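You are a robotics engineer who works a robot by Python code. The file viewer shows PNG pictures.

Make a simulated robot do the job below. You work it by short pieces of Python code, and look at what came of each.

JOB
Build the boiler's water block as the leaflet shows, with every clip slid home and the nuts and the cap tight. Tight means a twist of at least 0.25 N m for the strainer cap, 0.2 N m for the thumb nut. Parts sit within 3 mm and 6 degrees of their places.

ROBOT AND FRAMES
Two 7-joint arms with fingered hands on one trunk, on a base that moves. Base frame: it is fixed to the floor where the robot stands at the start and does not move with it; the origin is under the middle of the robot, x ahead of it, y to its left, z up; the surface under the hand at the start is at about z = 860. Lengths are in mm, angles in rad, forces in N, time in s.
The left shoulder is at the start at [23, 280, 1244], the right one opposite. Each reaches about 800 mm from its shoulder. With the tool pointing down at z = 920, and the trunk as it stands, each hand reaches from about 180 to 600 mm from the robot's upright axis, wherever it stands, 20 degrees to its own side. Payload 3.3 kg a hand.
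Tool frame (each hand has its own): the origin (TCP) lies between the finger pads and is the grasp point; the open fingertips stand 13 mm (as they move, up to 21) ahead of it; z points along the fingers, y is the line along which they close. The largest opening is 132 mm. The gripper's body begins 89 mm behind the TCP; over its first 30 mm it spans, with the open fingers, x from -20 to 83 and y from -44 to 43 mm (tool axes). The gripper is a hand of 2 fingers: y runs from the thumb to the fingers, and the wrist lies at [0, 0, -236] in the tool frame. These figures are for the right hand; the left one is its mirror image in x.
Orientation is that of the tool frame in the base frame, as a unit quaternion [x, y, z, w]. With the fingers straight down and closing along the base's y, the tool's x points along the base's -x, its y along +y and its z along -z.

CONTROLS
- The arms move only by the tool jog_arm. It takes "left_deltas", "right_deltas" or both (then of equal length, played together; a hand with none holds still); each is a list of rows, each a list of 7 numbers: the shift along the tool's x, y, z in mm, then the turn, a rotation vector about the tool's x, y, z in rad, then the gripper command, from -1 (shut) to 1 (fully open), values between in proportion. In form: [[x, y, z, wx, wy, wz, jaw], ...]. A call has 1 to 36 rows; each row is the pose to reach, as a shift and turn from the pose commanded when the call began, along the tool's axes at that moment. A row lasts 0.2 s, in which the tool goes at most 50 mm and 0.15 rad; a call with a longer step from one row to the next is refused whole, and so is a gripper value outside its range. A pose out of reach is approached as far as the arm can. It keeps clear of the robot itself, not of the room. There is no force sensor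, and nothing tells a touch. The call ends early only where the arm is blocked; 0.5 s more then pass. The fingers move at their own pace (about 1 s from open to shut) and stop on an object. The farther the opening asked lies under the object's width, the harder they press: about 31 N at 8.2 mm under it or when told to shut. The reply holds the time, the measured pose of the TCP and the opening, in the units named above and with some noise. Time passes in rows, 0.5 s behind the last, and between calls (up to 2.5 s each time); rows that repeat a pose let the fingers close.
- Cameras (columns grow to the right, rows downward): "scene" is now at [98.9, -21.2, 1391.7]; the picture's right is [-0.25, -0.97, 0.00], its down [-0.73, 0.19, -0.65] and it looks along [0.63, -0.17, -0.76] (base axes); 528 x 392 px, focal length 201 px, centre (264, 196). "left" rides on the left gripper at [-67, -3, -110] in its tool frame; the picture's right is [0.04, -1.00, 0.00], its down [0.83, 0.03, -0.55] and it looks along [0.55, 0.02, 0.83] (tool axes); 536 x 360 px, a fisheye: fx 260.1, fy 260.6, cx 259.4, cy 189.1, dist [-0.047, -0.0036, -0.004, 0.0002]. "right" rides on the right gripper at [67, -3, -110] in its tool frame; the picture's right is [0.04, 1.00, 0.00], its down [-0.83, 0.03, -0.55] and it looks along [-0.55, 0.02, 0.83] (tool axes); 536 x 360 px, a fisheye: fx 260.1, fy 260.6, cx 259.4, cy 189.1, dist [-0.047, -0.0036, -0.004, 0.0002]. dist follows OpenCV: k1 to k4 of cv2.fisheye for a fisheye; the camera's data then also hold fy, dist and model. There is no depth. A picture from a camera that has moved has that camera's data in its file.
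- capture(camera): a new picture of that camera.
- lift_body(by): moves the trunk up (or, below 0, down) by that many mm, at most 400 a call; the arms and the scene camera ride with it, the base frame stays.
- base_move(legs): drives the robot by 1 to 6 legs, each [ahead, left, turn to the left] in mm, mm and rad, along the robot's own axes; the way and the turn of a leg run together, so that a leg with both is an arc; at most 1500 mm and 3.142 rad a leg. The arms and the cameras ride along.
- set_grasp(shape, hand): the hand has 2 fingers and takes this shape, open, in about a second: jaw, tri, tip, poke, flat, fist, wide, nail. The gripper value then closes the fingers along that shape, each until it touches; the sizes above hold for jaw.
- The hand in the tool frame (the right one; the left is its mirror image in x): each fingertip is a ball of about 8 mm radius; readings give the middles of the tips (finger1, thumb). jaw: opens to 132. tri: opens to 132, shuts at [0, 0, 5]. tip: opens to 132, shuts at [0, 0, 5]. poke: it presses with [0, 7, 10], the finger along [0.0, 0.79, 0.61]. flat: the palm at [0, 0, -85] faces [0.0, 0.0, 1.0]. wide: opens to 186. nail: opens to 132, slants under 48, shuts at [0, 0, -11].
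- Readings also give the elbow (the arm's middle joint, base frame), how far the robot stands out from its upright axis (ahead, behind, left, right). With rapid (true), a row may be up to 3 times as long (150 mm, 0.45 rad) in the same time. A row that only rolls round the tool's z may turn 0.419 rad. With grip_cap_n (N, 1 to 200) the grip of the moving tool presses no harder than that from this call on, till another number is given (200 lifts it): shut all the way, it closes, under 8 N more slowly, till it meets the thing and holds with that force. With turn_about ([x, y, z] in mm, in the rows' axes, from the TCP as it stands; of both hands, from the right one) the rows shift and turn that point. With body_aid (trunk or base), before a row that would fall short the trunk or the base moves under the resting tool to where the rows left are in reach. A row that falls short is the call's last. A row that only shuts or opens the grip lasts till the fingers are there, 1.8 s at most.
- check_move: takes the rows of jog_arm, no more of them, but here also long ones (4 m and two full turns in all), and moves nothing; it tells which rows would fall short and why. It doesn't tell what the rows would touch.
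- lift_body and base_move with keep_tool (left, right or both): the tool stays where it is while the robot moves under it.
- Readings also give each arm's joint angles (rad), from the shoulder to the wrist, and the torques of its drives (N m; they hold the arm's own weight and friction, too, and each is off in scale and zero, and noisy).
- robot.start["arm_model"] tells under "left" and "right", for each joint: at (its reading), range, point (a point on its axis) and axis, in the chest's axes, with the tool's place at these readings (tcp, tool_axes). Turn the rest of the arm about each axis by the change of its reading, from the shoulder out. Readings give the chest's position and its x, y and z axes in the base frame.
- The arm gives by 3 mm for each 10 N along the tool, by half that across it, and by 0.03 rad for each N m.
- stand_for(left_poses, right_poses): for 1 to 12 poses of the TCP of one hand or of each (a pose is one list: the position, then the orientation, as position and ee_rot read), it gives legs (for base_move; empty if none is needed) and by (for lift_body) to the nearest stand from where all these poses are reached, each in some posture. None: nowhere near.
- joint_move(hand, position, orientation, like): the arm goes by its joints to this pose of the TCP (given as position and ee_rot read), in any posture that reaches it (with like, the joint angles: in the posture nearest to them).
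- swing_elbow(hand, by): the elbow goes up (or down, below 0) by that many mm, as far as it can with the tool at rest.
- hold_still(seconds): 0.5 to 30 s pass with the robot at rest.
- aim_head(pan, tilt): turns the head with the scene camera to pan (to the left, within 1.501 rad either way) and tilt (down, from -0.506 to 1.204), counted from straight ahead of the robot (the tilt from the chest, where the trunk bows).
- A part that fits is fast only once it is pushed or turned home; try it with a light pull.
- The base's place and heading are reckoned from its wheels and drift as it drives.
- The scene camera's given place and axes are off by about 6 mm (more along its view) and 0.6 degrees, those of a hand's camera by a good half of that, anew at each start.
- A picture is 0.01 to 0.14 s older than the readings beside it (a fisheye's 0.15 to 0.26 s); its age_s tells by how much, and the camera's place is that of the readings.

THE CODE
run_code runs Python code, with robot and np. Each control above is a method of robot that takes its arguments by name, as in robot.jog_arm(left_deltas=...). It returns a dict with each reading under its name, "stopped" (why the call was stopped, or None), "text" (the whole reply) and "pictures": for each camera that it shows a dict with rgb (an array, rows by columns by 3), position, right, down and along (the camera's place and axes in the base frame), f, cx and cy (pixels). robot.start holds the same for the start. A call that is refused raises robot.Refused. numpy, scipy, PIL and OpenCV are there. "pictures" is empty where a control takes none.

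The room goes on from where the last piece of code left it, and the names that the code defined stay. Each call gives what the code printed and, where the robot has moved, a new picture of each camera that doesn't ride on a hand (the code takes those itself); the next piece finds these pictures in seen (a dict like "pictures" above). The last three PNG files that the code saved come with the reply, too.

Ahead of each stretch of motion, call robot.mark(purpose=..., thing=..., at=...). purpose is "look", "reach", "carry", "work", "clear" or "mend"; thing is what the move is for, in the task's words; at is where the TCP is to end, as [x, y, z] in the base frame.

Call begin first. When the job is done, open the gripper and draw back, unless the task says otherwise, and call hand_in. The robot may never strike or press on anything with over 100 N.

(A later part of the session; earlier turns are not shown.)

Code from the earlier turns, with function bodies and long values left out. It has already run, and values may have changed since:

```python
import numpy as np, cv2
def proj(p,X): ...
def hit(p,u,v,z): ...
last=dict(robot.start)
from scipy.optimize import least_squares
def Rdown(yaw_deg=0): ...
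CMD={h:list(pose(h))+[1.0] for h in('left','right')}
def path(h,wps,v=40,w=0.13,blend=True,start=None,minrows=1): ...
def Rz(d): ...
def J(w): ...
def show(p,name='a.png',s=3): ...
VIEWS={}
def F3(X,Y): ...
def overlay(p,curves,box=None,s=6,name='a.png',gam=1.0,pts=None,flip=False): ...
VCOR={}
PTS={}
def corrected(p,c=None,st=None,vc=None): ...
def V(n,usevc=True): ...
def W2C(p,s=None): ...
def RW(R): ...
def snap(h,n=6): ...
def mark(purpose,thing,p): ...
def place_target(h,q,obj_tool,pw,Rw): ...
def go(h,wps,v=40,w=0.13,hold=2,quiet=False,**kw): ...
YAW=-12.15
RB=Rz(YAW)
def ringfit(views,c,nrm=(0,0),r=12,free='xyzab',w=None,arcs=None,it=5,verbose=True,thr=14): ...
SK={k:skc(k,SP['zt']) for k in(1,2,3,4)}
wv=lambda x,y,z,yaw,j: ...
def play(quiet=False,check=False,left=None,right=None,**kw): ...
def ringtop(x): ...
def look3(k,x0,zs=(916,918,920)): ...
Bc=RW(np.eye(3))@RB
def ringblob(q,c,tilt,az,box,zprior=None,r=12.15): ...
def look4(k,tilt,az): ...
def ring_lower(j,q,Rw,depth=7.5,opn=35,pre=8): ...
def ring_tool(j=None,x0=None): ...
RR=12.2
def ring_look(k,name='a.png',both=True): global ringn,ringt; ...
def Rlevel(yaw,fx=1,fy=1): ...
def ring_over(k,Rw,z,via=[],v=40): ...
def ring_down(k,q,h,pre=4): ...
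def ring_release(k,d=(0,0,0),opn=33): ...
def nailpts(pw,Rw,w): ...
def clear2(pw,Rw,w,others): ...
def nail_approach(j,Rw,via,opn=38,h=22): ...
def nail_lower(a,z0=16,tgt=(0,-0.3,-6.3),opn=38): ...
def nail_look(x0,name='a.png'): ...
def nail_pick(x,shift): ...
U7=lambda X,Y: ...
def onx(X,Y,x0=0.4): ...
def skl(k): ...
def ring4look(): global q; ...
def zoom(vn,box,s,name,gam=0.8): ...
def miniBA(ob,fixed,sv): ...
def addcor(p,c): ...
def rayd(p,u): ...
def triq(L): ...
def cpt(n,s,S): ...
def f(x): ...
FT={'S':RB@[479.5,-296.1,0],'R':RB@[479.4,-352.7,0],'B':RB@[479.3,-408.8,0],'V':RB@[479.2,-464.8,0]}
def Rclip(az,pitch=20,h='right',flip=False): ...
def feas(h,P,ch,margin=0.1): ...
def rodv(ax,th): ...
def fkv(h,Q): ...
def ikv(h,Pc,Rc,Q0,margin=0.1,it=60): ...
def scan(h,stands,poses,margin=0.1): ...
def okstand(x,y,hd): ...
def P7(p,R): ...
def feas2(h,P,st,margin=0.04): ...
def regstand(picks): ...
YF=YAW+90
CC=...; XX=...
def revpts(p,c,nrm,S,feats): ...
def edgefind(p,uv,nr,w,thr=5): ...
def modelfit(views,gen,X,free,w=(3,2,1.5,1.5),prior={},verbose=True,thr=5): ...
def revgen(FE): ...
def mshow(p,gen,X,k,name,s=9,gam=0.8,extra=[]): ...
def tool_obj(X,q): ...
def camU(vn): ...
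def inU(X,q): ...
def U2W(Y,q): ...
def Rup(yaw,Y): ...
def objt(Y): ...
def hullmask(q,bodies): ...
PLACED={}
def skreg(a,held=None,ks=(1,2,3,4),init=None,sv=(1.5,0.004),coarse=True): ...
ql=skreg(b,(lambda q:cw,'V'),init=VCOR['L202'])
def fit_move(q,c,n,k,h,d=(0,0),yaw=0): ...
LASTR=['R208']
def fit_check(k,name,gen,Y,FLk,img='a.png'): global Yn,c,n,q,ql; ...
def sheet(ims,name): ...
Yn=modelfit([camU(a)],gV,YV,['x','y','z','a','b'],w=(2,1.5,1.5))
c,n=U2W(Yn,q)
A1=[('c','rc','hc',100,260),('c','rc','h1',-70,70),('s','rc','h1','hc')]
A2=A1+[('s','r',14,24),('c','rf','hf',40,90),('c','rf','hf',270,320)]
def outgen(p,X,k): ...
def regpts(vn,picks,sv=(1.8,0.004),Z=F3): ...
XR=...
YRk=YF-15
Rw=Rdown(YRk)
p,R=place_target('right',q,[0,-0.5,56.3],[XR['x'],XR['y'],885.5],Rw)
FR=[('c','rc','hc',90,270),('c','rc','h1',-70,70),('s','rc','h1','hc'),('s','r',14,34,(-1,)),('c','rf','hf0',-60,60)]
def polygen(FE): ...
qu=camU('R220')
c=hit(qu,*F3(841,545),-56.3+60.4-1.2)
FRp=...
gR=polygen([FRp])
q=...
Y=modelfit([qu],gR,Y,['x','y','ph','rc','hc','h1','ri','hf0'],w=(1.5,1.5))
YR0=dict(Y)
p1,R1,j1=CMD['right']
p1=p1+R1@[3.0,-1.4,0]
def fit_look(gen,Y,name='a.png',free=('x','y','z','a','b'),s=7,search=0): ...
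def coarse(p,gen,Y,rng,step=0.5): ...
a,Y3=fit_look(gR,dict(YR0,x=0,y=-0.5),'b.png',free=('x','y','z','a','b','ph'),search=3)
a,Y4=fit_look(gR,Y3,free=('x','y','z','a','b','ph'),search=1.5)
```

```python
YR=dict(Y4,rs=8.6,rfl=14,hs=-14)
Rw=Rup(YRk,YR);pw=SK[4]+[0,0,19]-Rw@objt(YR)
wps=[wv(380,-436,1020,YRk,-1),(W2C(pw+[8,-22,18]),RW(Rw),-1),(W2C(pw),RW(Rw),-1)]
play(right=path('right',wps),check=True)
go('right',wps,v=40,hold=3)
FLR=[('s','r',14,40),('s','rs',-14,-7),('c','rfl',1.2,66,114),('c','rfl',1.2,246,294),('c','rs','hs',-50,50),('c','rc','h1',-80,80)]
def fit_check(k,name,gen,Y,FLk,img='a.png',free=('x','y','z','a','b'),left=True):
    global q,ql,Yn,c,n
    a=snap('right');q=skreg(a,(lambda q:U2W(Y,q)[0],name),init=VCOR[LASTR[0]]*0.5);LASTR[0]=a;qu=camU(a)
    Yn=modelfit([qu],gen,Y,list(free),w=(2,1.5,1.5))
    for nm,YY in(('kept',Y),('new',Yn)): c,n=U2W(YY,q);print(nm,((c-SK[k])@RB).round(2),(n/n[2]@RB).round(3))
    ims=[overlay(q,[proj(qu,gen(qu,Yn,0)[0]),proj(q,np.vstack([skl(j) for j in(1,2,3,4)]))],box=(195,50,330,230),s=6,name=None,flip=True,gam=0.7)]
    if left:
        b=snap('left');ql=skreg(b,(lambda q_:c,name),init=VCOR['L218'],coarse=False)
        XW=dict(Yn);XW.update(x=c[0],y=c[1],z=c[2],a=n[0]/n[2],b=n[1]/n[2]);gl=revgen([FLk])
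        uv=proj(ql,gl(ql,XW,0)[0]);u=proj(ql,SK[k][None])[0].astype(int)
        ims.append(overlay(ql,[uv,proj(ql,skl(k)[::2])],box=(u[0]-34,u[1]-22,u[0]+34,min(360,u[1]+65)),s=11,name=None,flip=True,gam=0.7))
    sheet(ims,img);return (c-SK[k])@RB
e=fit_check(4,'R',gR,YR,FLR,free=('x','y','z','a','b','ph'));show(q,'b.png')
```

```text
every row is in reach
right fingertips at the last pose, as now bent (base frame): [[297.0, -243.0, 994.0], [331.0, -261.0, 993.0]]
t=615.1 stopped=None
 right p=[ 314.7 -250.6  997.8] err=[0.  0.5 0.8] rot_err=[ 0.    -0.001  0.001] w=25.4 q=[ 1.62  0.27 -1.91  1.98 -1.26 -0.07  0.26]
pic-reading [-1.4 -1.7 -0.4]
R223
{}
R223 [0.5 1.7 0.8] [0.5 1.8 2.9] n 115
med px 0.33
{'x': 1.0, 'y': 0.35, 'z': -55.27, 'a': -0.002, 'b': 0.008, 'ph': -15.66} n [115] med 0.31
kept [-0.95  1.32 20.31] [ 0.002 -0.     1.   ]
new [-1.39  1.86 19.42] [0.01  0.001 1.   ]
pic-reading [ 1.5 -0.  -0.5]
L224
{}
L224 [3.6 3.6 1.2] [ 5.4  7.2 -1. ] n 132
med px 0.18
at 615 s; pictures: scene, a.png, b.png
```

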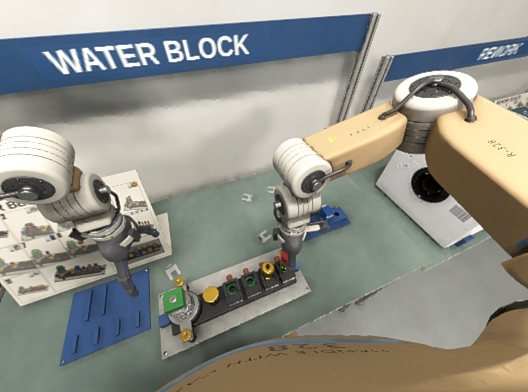

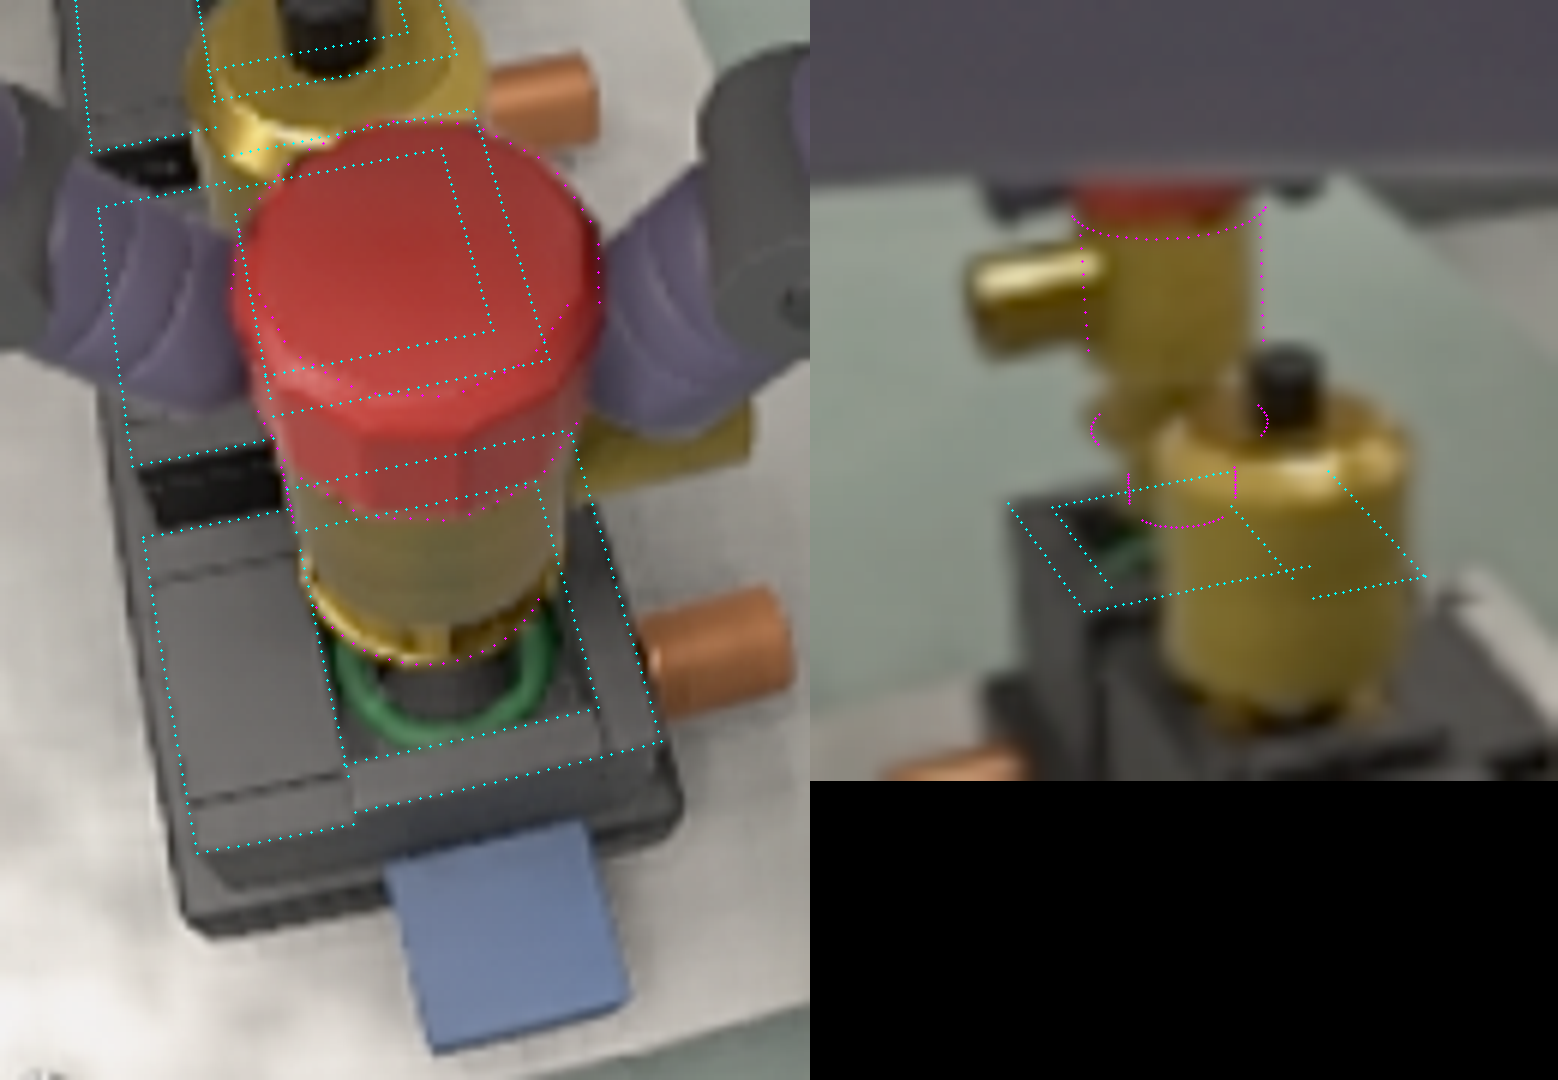

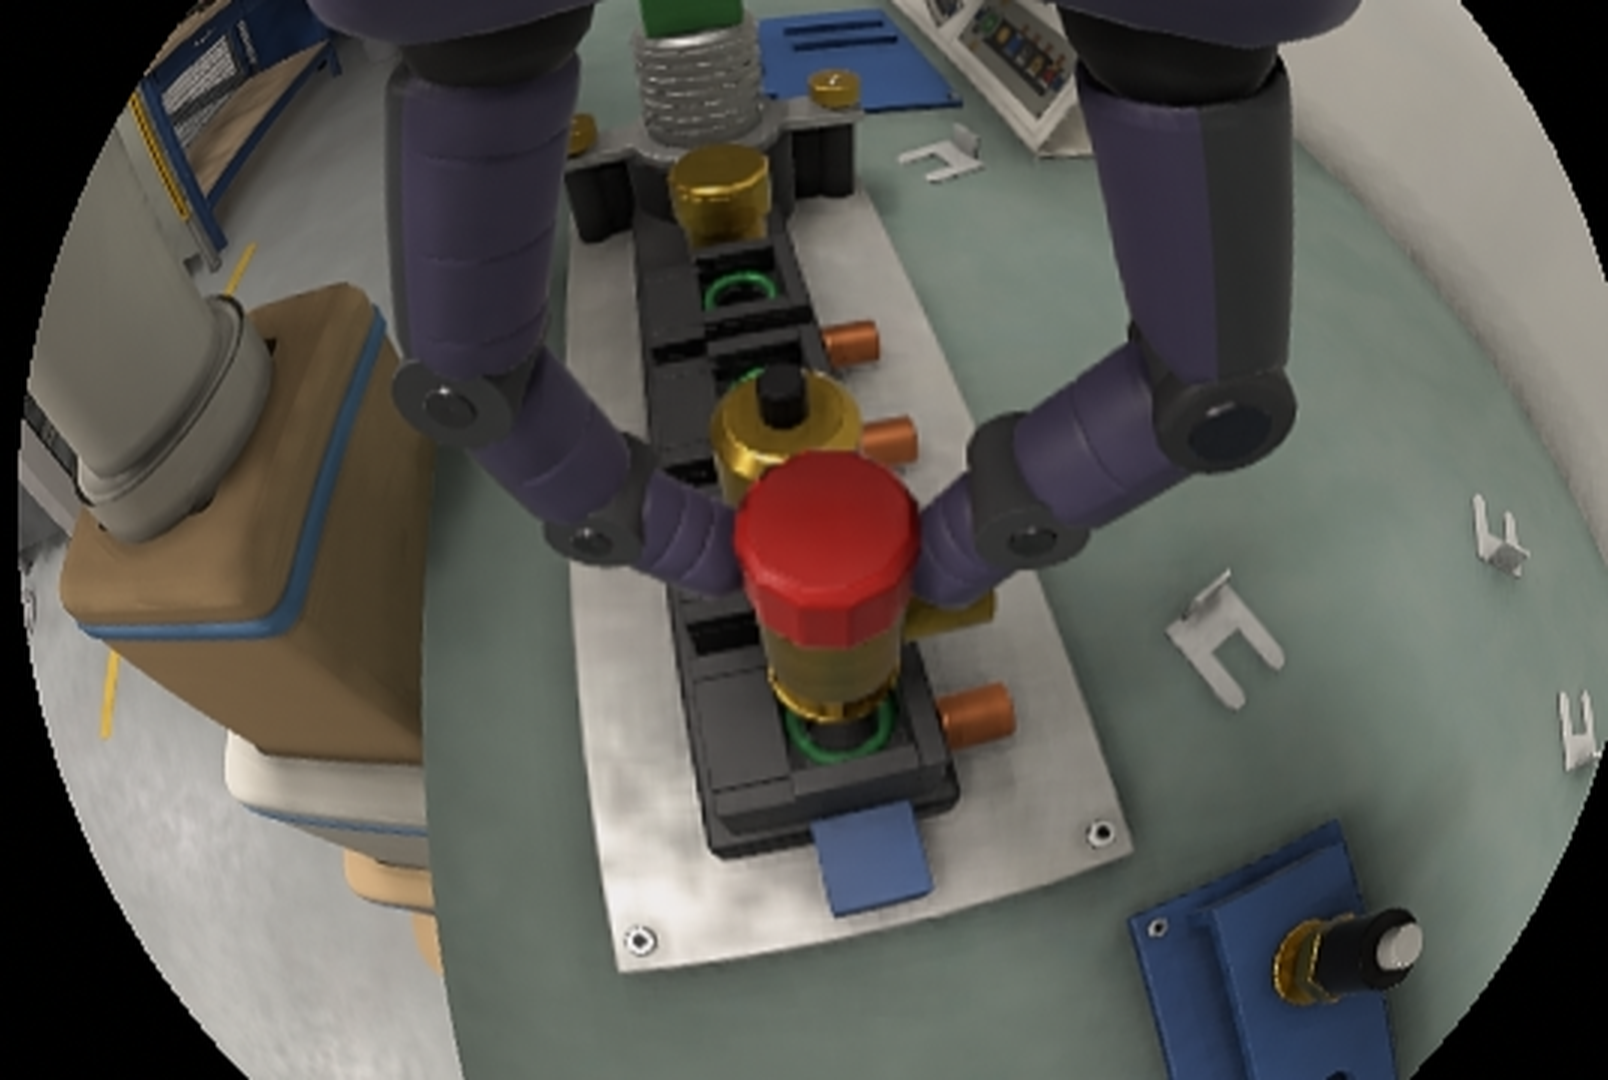

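```python
YR.update(x=0.7,y=-0.1,z=-54.7,a=-0.004,b=0.013)
c,n=U2W(YR,q);p,R=fit_move(q,c,n,4,7.0,(0,-0.1))
go('right',[(p,R,-1)],v=7,w=0.02,hold=2)
e=fit_check(4,'R',gR,YR,FLR,free=('x','y','z','a','b','ph'))
x=ringfit([q],SK[4]+[0,0,-11.8],free='xy',r=RR,arcs=[[(180,330)]]);print(((x[:3]-SK[4])@RB).round(2))
```

```text
t=616.4 stopped=None
 right p=[ 315.2 -253.   984.3] err=[ 0.1 -0.2  0.3] rot_err=[0.    0.004 0.001] w=25.4 q=[ 1.59  0.27 -1.92  1.95 -1.24 -0.1   0.23]
pic-reading [ 0.  -1.7  0.5]
R225
{}
R225 [-0.3  0.4 -0.8] [3.1 0.9 0. ] n 109
med px 0.36
{'x': 0.74, 'y': 0.15, 'z': -54.53, 'a': -0.006, 'b': 0.011, 'ph': -14.44} n [113] med 0.23
kept [ 0.33 -1.56  5.56] [ 0.005 -0.003  1.   ]
new [ 0.11 -1.46  5.74] [ 0.007 -0.005  1.   ]
pic-reading [ 1.4  0.1 -0.5]
L226
{}
L226 [3.8 3.6 1.2] [ 5.4  7.2 -1.5] n 134
med px 0.18
ring [ 312.36 -249.65  911.85   12.2 ] [0. 0.] tilt 0.0 n [19] med 0.21
[ -1.31   0.65 -11.8 ]
at 616 s; pictures: scene, a.png
```

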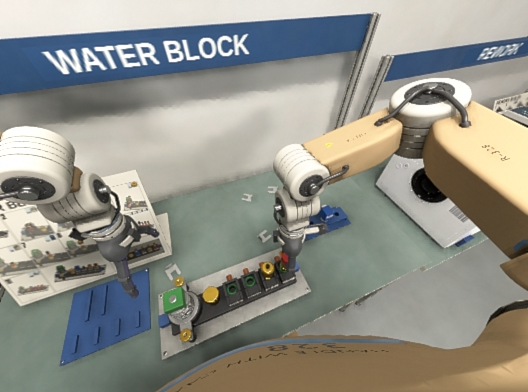

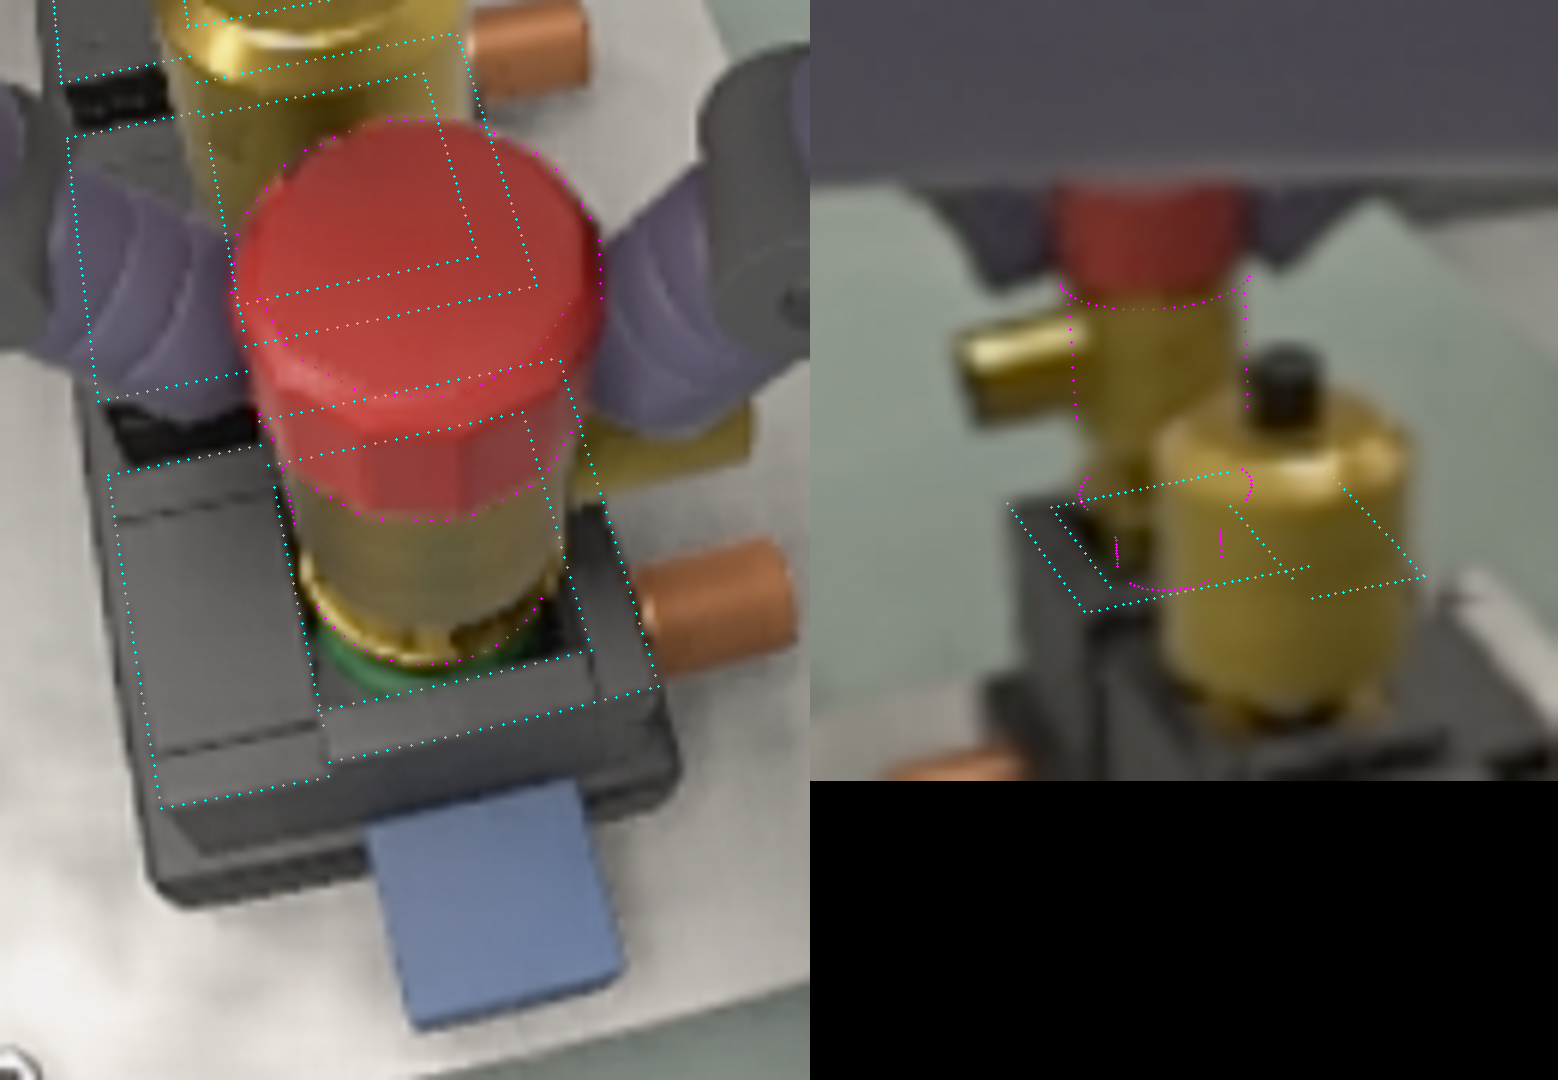

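```python
p1,R1,_=CMD['right'];p1=p1+Bc@[-0.8,1.9,0]
play(right=[[p1,R1,-1]]*3)
e=fit_check(4,'R',gR,YR,FLR,free=('x','y','z','a','b','ph'))
```

```text
t=617.3 stopped=None
 right p=[ 314.8 -251.4  983.8] err=[ 0.1 -0.6 -0.2] rot_err=[0.    0.004 0.001] w=25.4 q=[ 1.59  0.26 -1.92  1.95 -1.24 -0.1   0.23]
pic-reading [-0.1  0.1 -0. ]
R227
{}
R227 [-0.6  0.5 -0.6] [ 2.7  0.3 -0.1] n 111
med px 0.28
{'x': 0.5, 'y': -0.08, 'z': -54.53, 'a': -0.001, 'b': 0.015, 'ph': -14.9} n [114] med 0.29
kept [-0.77  0.71  4.99] [ 0.004 -0.002  1.   ]
new [-0.84  0.52  5.16] [0.002 0.002 1.   ]
pic-reading [ 1.4  0.1 -0.5]
L228
{}
L228 [3.7 3.6 1.1] [ 5.3  7.  -1.6] n 132
med px 0.2
at 617 s; pictures: scene, a.png
```

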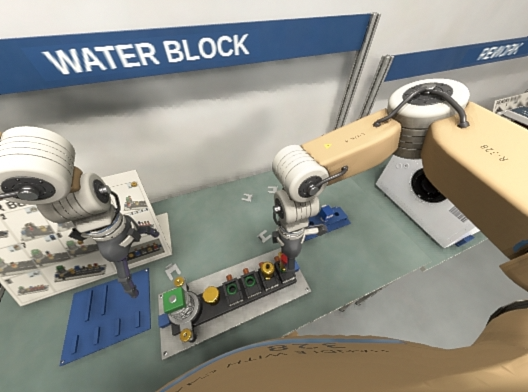

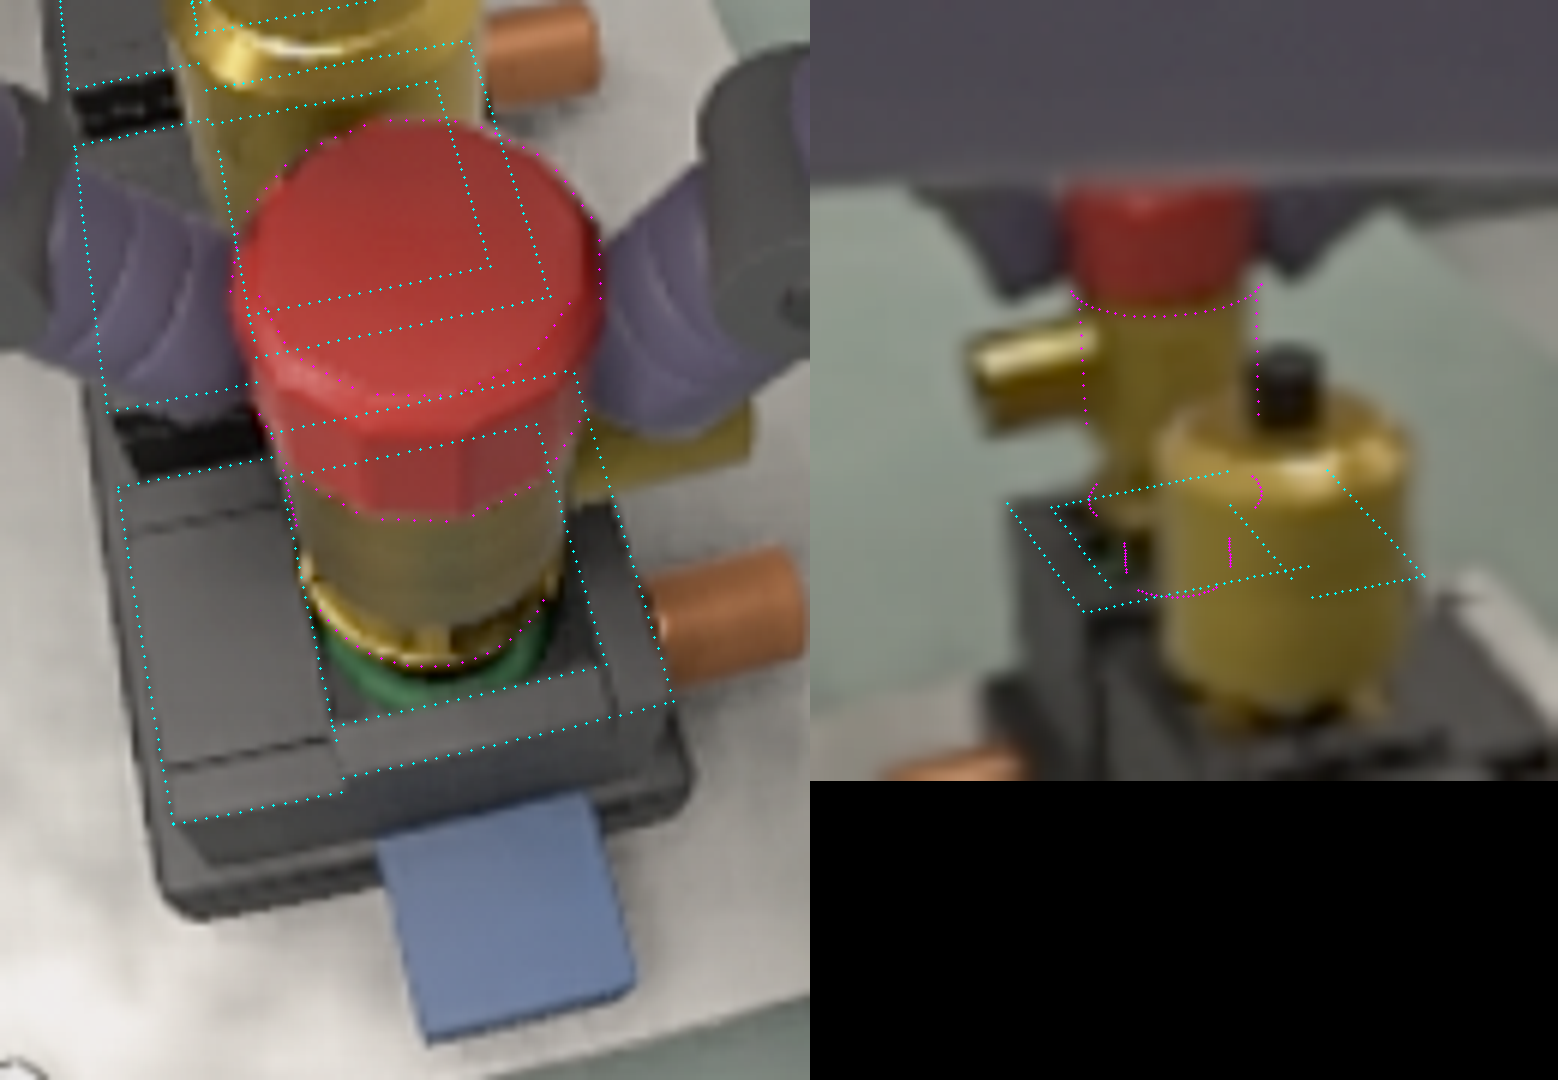

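```python
p1,R1,_=CMD['right']
play(right=[[p1-[0,0,z],R1,-1] for z in(2,4.5,7,9,10,10,10)])
e=fit_check(4,'R',gR,YR,FLR,'c.png',free=('x','y','z','a','b','ph'))
if e[2]<-3.3:
    mark('work','safety valve',p1-[0,0,19])
    play(right=[[p1-[0,0,z],R1,-1] for z in(12.5,15,17,19,19,19)])
    e=fit_check(4,'R',gR,YR,FLR,'d.png',free=('x','y','z','a','b','ph'))
```

```text
t=618.8 stopped=None
 right p=[ 313.9 -252.5  974.4] err=[-0.8 -1.7  0.4] rot_err=[0.    0.004 0.001] w=25.4 q=[ 1.58  0.25 -1.96  1.93 -1.21 -0.11  0.22]
pic-reading [ 0.5 -0.5 -0.3]
R229
{}
R229 [3.1 0.4 0. ] [1.5 0.6 1. ] n 88
med px 0.24
{'x': 0.96, 'y': 0.12, 'z': -54.43, 'a': -0.011, 'b': 0.01, 'ph': -14.93} n [114] med 0.28
kept [ 2.5  -0.29 -4.01] [ 0.004 -0.001  1.   ]
new [ 2.35  0.01 -3.74] [ 0.005 -0.009  1.   ]
pic-reading [ 1.4  0.1 -0.4]
L230
{}
L230 [3.6 3.7 1.1] [ 5.1  7.3 -0.9] n 121
med px 0.17
t=620.1 stopped=None
 right p=[ 316.5 -251.5  967.8] err=[ 1.8 -0.7  2.8] rot_err=[0.    0.004 0.001] w=26.0 q=[ 1.56  0.25 -1.96  1.91 -1.2  -0.13  0.2 ]
pic-reading [-2.  -1.3 -0.5]
R231
{}
R231 [-0.7  0.7 -0.2] [ 0.6  0.3 -0.3] n 94
med px 0.25
{'x': 0.81, 'y': 0.46, 'z': -53.5, 'a': -0.014, 'b': 0.008, 'ph': -16.21} n [110] med 0.25
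kept [  0.1   -0.08 -10.93] [0.003 0.    1.   ]
new [-0.39  0.17 -9.72] [ 0.005 -0.01   1.   ]
pic-reading [ 1.4  0.1 -0.5]
L232
{}
L232 [3.5 3.4 1.1] [ 5.5  7.2 -1.5] n 120
med px 0.2
at 620 s; pictures: scene, c.png, d.png
```

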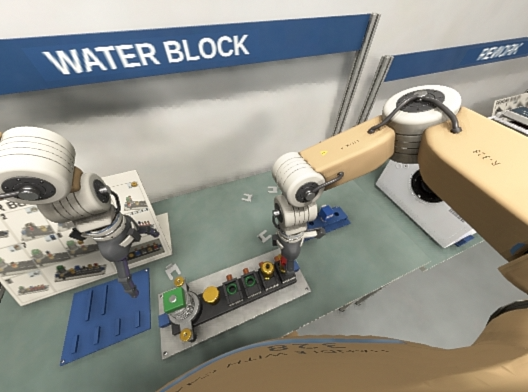

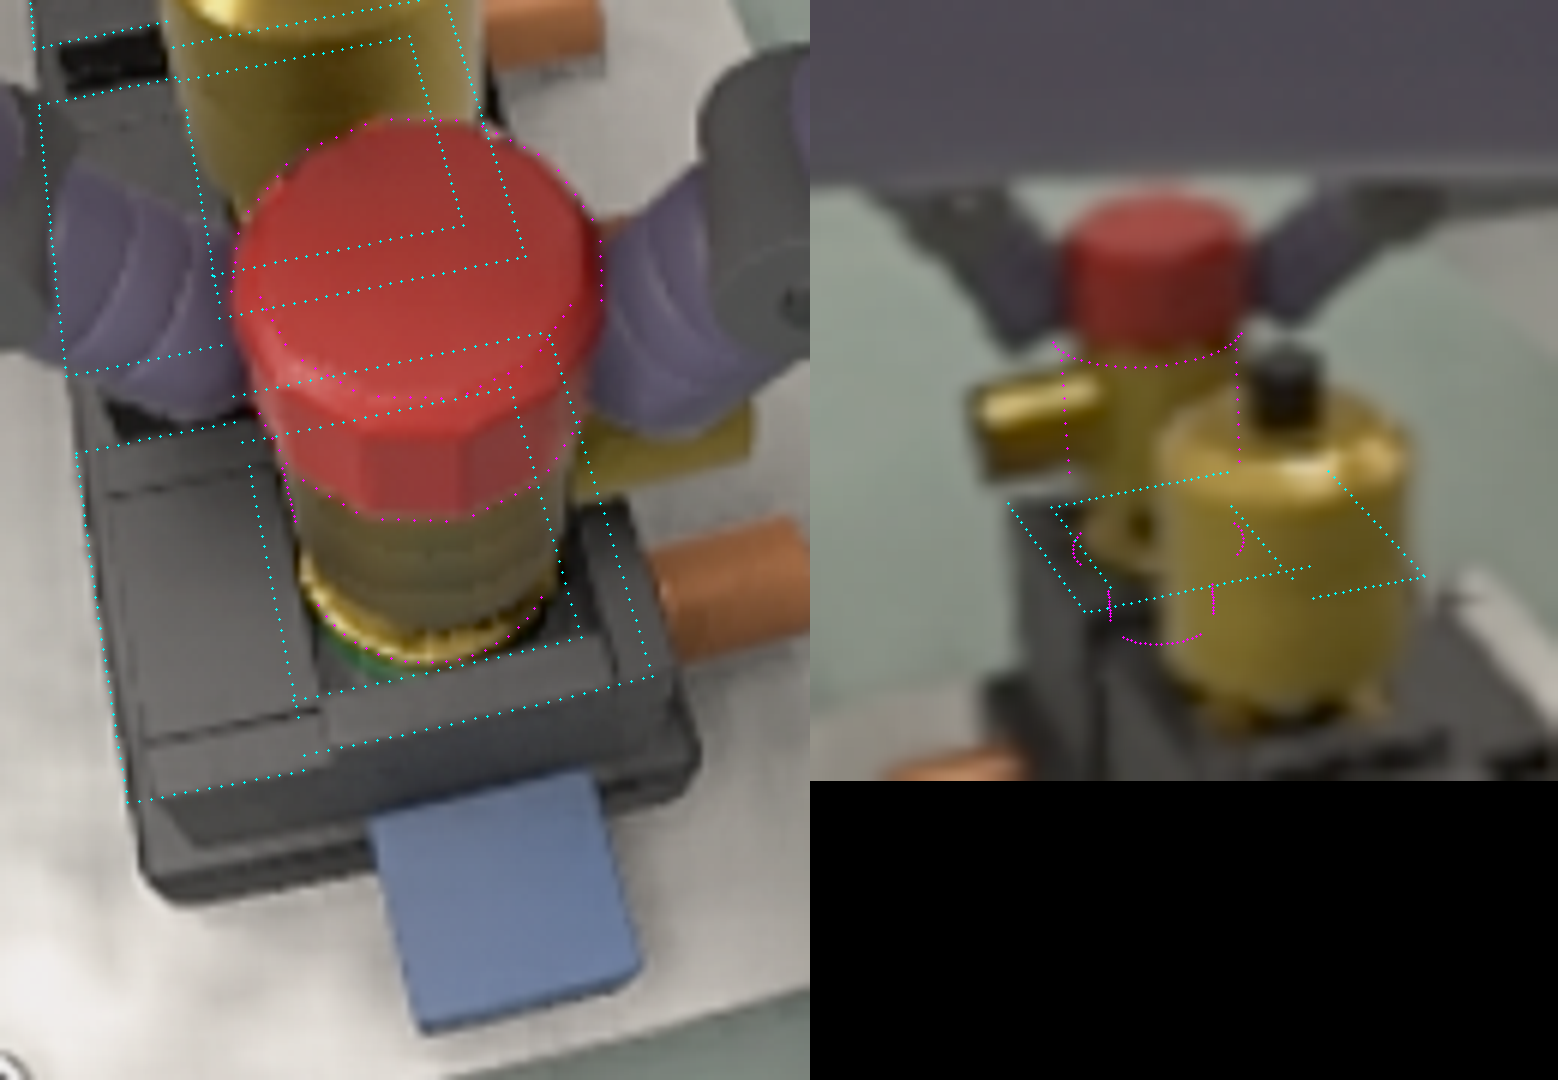

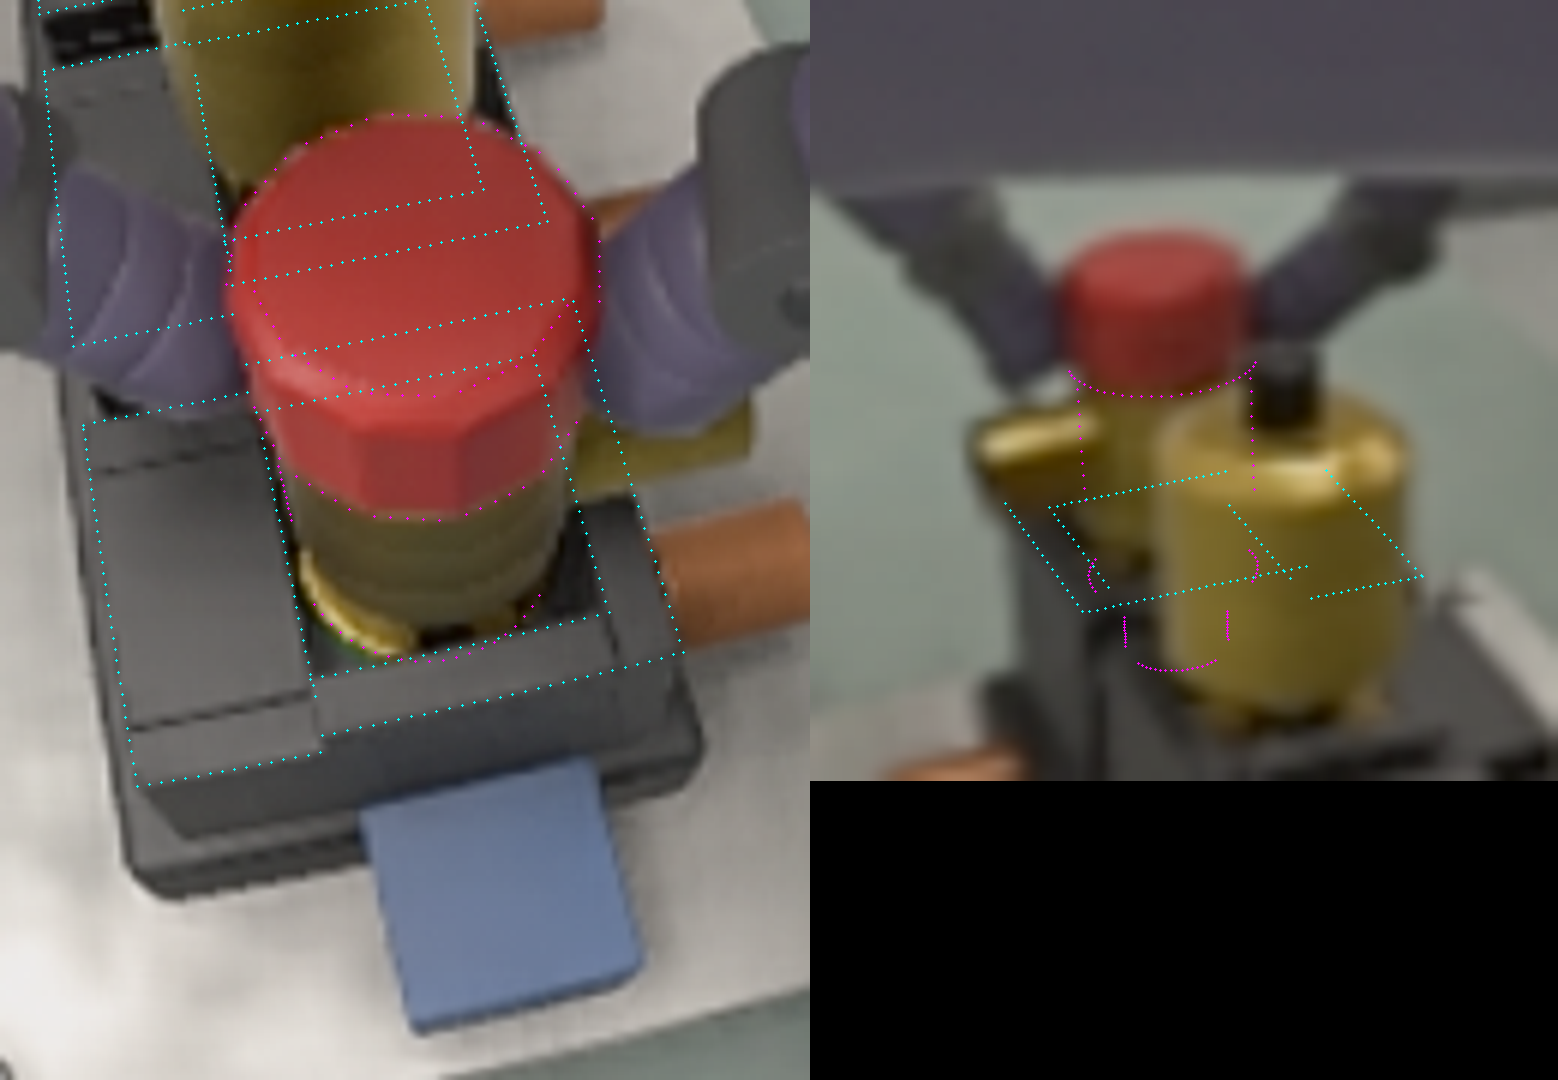

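```python
mark('clear','safety valve',p1+[0,0,20])
play(right=[[p1-[0,0,16],R1,-1],[p1-[0,0,15.5],R1,J(44)],[p1-[0,0,15.5],R1,J(44)]])
PLACED['R']=4
def boxgen(FE):
    """rounded box: silhouettes of its horizontal and upright edges; ('e',side,h) side 0:+x 1:+y 2:-x 3:-y ; ('u',corner)"""
    def gen(p,X,k):
        n=np.array([X['a'],X['b'],1.]);n/=np.linalg.norm(n);ex=Rz(X['psi'])@[1,0,0];ex-=n*(ex@n);ex/=np.linalg.norm(ex);ey=np.cross(n,ex);c=np.array([X['x'],X['y'],X['z']]);P=[];T=[];rr=X['rr']
        for f in FE[k]:
            if f[0]=='e':
                o,t,ho,ht=[(ex,ey,'hx','hy'),(ey,ex,'hy','hx'),(-ex,ey,'hx','hy'),(-ey,ex,'hy','hx')][f[1]];top=f[2]=='t'
                m=c+o*(X[ho]-rr)+n*((X['ht']-rr) if top else (X['hb']+rr));L=X[ht]-rr-1.5;out=o+(n if top else -n)
            elif f[0]=='u':
                sx,sy=f[1];m=c+ex*sx*(X['hx']-rr)+ey*sy*(X['hy']-rr)+n*(X['ht']+X['hb'])/2;t=n;L=(X['ht']-X['hb'])/2-rr-2;out=ex*sx+ey*sy
            elif f[0]=='c':
                a_,b_,_=revpts(p,c,(X['a'],X['b']),X,[f]);P.append(a_);T.append(b_);continue
            d=p['position']-m;nn=np.cross(t,d);nn/=np.linalg.norm(nn);nn*=np.sign(nn@out)
            s=np.linspace(-L,L,14) if len(f)<4 else np.linspace(f[3][0]*L,f[3][1]*L,10)
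            P.append(m+nn*rr+np.outer(s,t));T.append(np.tile(t,(len(s),1)))
        return np.vstack(P),np.vstack(T)
    return gen
XB=dict(x=FT['B'][0],y=FT['B'][1],z=885.5,a=0,b=0,psi=YAW,hx=19,hy=16.5,ht=57,hb=13,rr=2.5)
TOP=[('e',1,'t'),('e',2,'t'),('e',3,'t'),('e',0,'t',(0.7,1)),('e',0,'t',(-1,-0.7))]
SIDE=[('e',1,'t'),('e',2,'t'),('u',(-1,-1)),('e',3,'b',(-1,-0.4))]
g=boxgen([TOP,TOP,SIDE,[('e',0,'t',(0.7,1)),('e',1,'t'),('u',(-1,1)),('u',(1,-1)),('e',2,'b')],[('e',1,'t'),('e',3,'t'),('u',(-1,1)),('u',(-1,-1)),('e',2,'b')]]);vs=[V('R219'),V('R220'),CC['R204'],CC['R107'],CC['R203']]
XB=modelfit(vs,g,XB,['x','y','psi','hx','hy','ht','hb'],w=(4,3,2,1.5,1.5));print((np.array([XB['x'],XB['y'],0])@RB).round(1))
sheet([mshow(p,g,XB,k,None,s=s_) for k,(p,s_) in enumerate(zip(vs,(4,4,5,7,7)))],'a.png')
```

```text
t=621.5 stopped=None
 right p=[ 316.1 -251.2  968.1] err=[ 1.4 -0.4 -0.4] rot_err=[0.    0.004 0.001] w=46.0 q=[ 1.56  0.25 -1.96  1.91 -1.2  -0.13  0.21]
{'x': 382.16, 'y': -500.27, 'psi': -11.57, 'hx': 18.59, 'hy': 15.82, 'ht': 57.19, 'hb': 33.13} n [59, 61, 42, 66, 67] med 0.41
[ 478.9 -408.6    0. ]
at 622 s; pictures: scene
```

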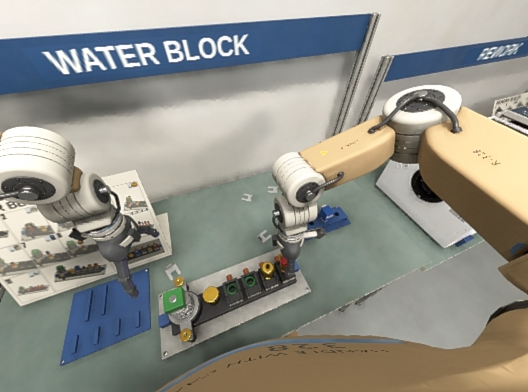

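View /workdir/runs/start0/a.png

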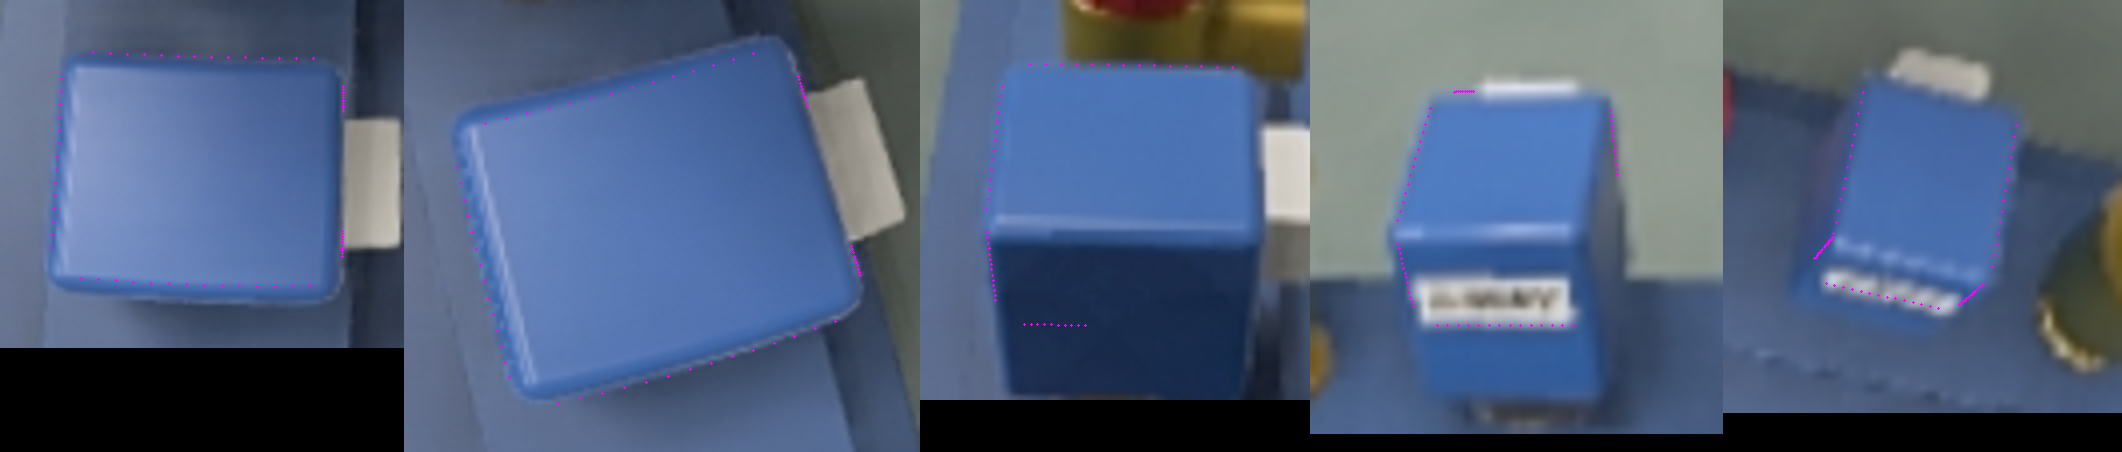

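```python
XB.update(hb=13,hx=18.7,hy=16.2)
p1,R1,_=CMD['right'];pw=np.array([XB['x'],XB['y'],885.5+45]);Rw=Rdown(YAW)
mark('reach','3-way valve (blue box)',W2C(pw))
wps=[(p1+[0,0,34],R1,J(46)),(W2C(pw+[-10,40,75]),RW(Rdown(YAW+12)),J(50)),(W2C(pw+[0,0,36]),RW(Rw),J(50))]
play(right=path('right',wps+[(W2C(pw),RW(Rw),J(50))]),check=True)
go('right',wps,v=40,w=0.14,hold=3)
a=snap('right');q=V(a);show(q,'a.png')
```

```text
every row is in reach
right fingertips at the last pose, as now bent (base frame): [[389.0, -472.0, 926.0], [376.0, -532.0, 927.0]]
t=625.5 stopped=None
 right p=[ 382.7 -502.4  967.9] err=[ 0.4 -2.   1.4] rot_err=[ 0.004 -0.002  0.002] w=49.6 q=[ 1.54  0.62 -1.95  1.22 -1.18  0.11  0.5 ]
pic-reading [ 0.9  0.4 -1. ]
R233
at 626 s; pictures: scene, a.png
```

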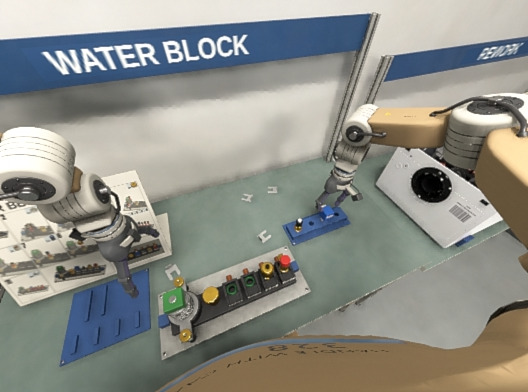

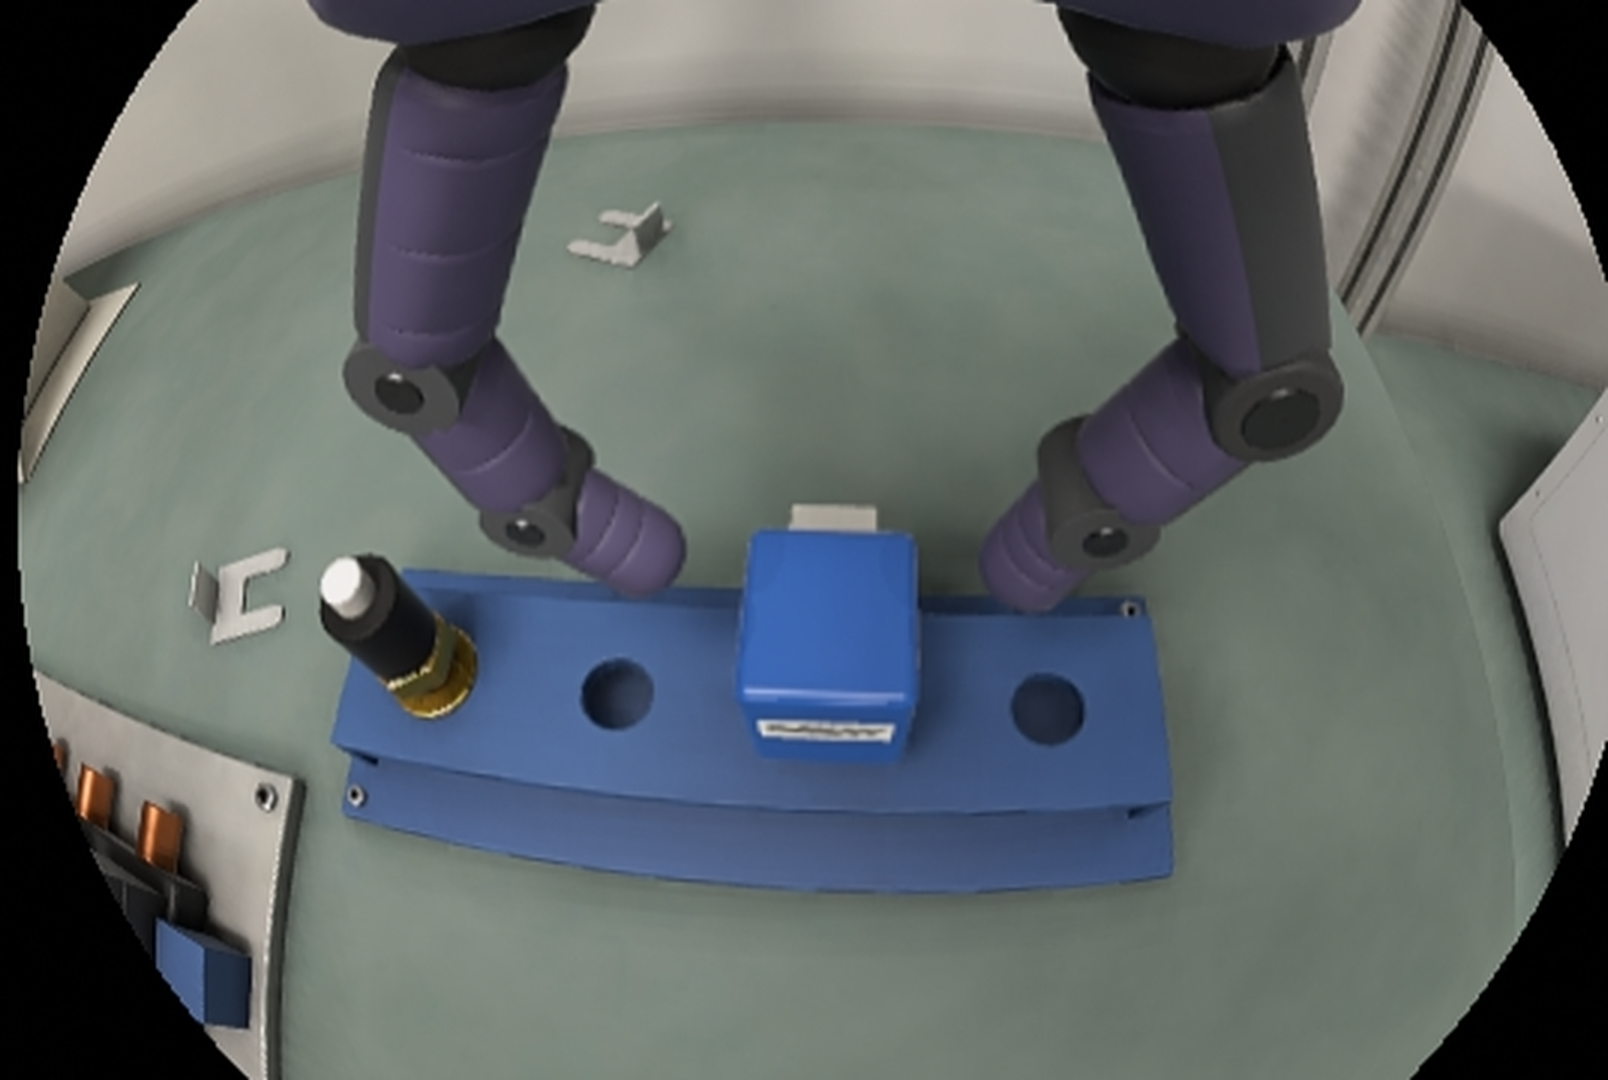

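```python
q=regpts('R233',dict(scrFR=(265,795),k_rackFL=(356,795),k_rackFR=(1131,608),k_rtNL=(331,739),k_rtNR=(1171,800),k_rtFR=(1153,617),k_rbNR=(1172,873),k_Stop=(341,580)))
HO=[]
for k_ in'RV':
    Xh=modelfit([q],revgen([[('c','r',0,0,354)]]),dict(x=FT[k_][0],y=FT[k_][1],z=886,a=0,b=0,r=9.7),['x','y','r'],w=(3,2,1.5));HO.append(np.array([Xh['x'],Xh['y'],886]));print((HO[-1]@RB).round(1))
print('mid',(np.mean(HO,0)@RB).round(2))
bg0=boxgen([[('e',1,'t'),('e',3,'t'),('e',0,'t',(0.7,1)),('e',0,'t',(-1,-0.7)),('u',(-1,1)),('u',(-1,-1)),('e',2,'b')]])
def gB(p,X,k):
    P,T=bg0(p,X,0);n=np.array([X['a'],X['b'],1.]);n/=np.linalg.norm(n);ex=Rz(X['psi'])@[1,0,0];ex-=n*(ex@n);ex/=np.linalg.norm(ex);ey=np.cross(n,ex);c=np.array([X['x'],X['y'],X['z']]);P=[P];T=[T]
    for hh in('l0','l1'): P.append(c-ex*X['hx']+n*X[hh]+np.outer(np.linspace(-12,12,12),ey));T.append(np.tile(ey,(12,1)))
    P.append(c+ex*X['cx']+n*X['ch']+np.outer(np.linspace(-7,7,8),ey));T.append(np.tile(ey,(8,1)))
    return np.vstack(P),np.vstack(T)
XB.update(l0=33,l1=44,cx=26.5,ch=52)
for u in[(826,715),(826,743)]:
    d=rayd(q,F3(*u));o=(q['position']-[XB['x'],XB['y'],885.5])@RB;dd=d@RB;print('label',(o+dd*(-18.7-o[0])/dd[0]).round(1))
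print('conn',((triq([(q,F3(792,505)),(V('R219'),F3(975,854))])-[XB['x'],XB['y'],885.5])@RB).round(1),((triq([(q,F3(792,505)),(V('R220'),F3(1087,801))])-[XB['x'],XB['y'],885.5])@RB).round(1))
mshow(q,gB,XB,0,'a.png')
```

```text
R233 [ 0.5  0.8 -1.1] [1.8 6.5 2. ] [0.4 0.2 1.8 1.6 0.5 0.8 0.7 0. ]
{'x': 393.7, 'y': -445.31, 'r': 9.98} n [60] med 0.1
[ 478.6 -352.5  886. ]
{'x': 370.34, 'y': -554.76, 'r': 9.98} n [60] med 0.11
[ 478.8 -464.4  886. ]
mid [ 478.71 -408.43  886.  ]
label [-18.7  -0.1  50. ]
label [-18.7   0.2  31.2]
conn [26.9  8.6 50.6] [26.5  9.5 51.6]
at 626 s; pictures: a.png
```

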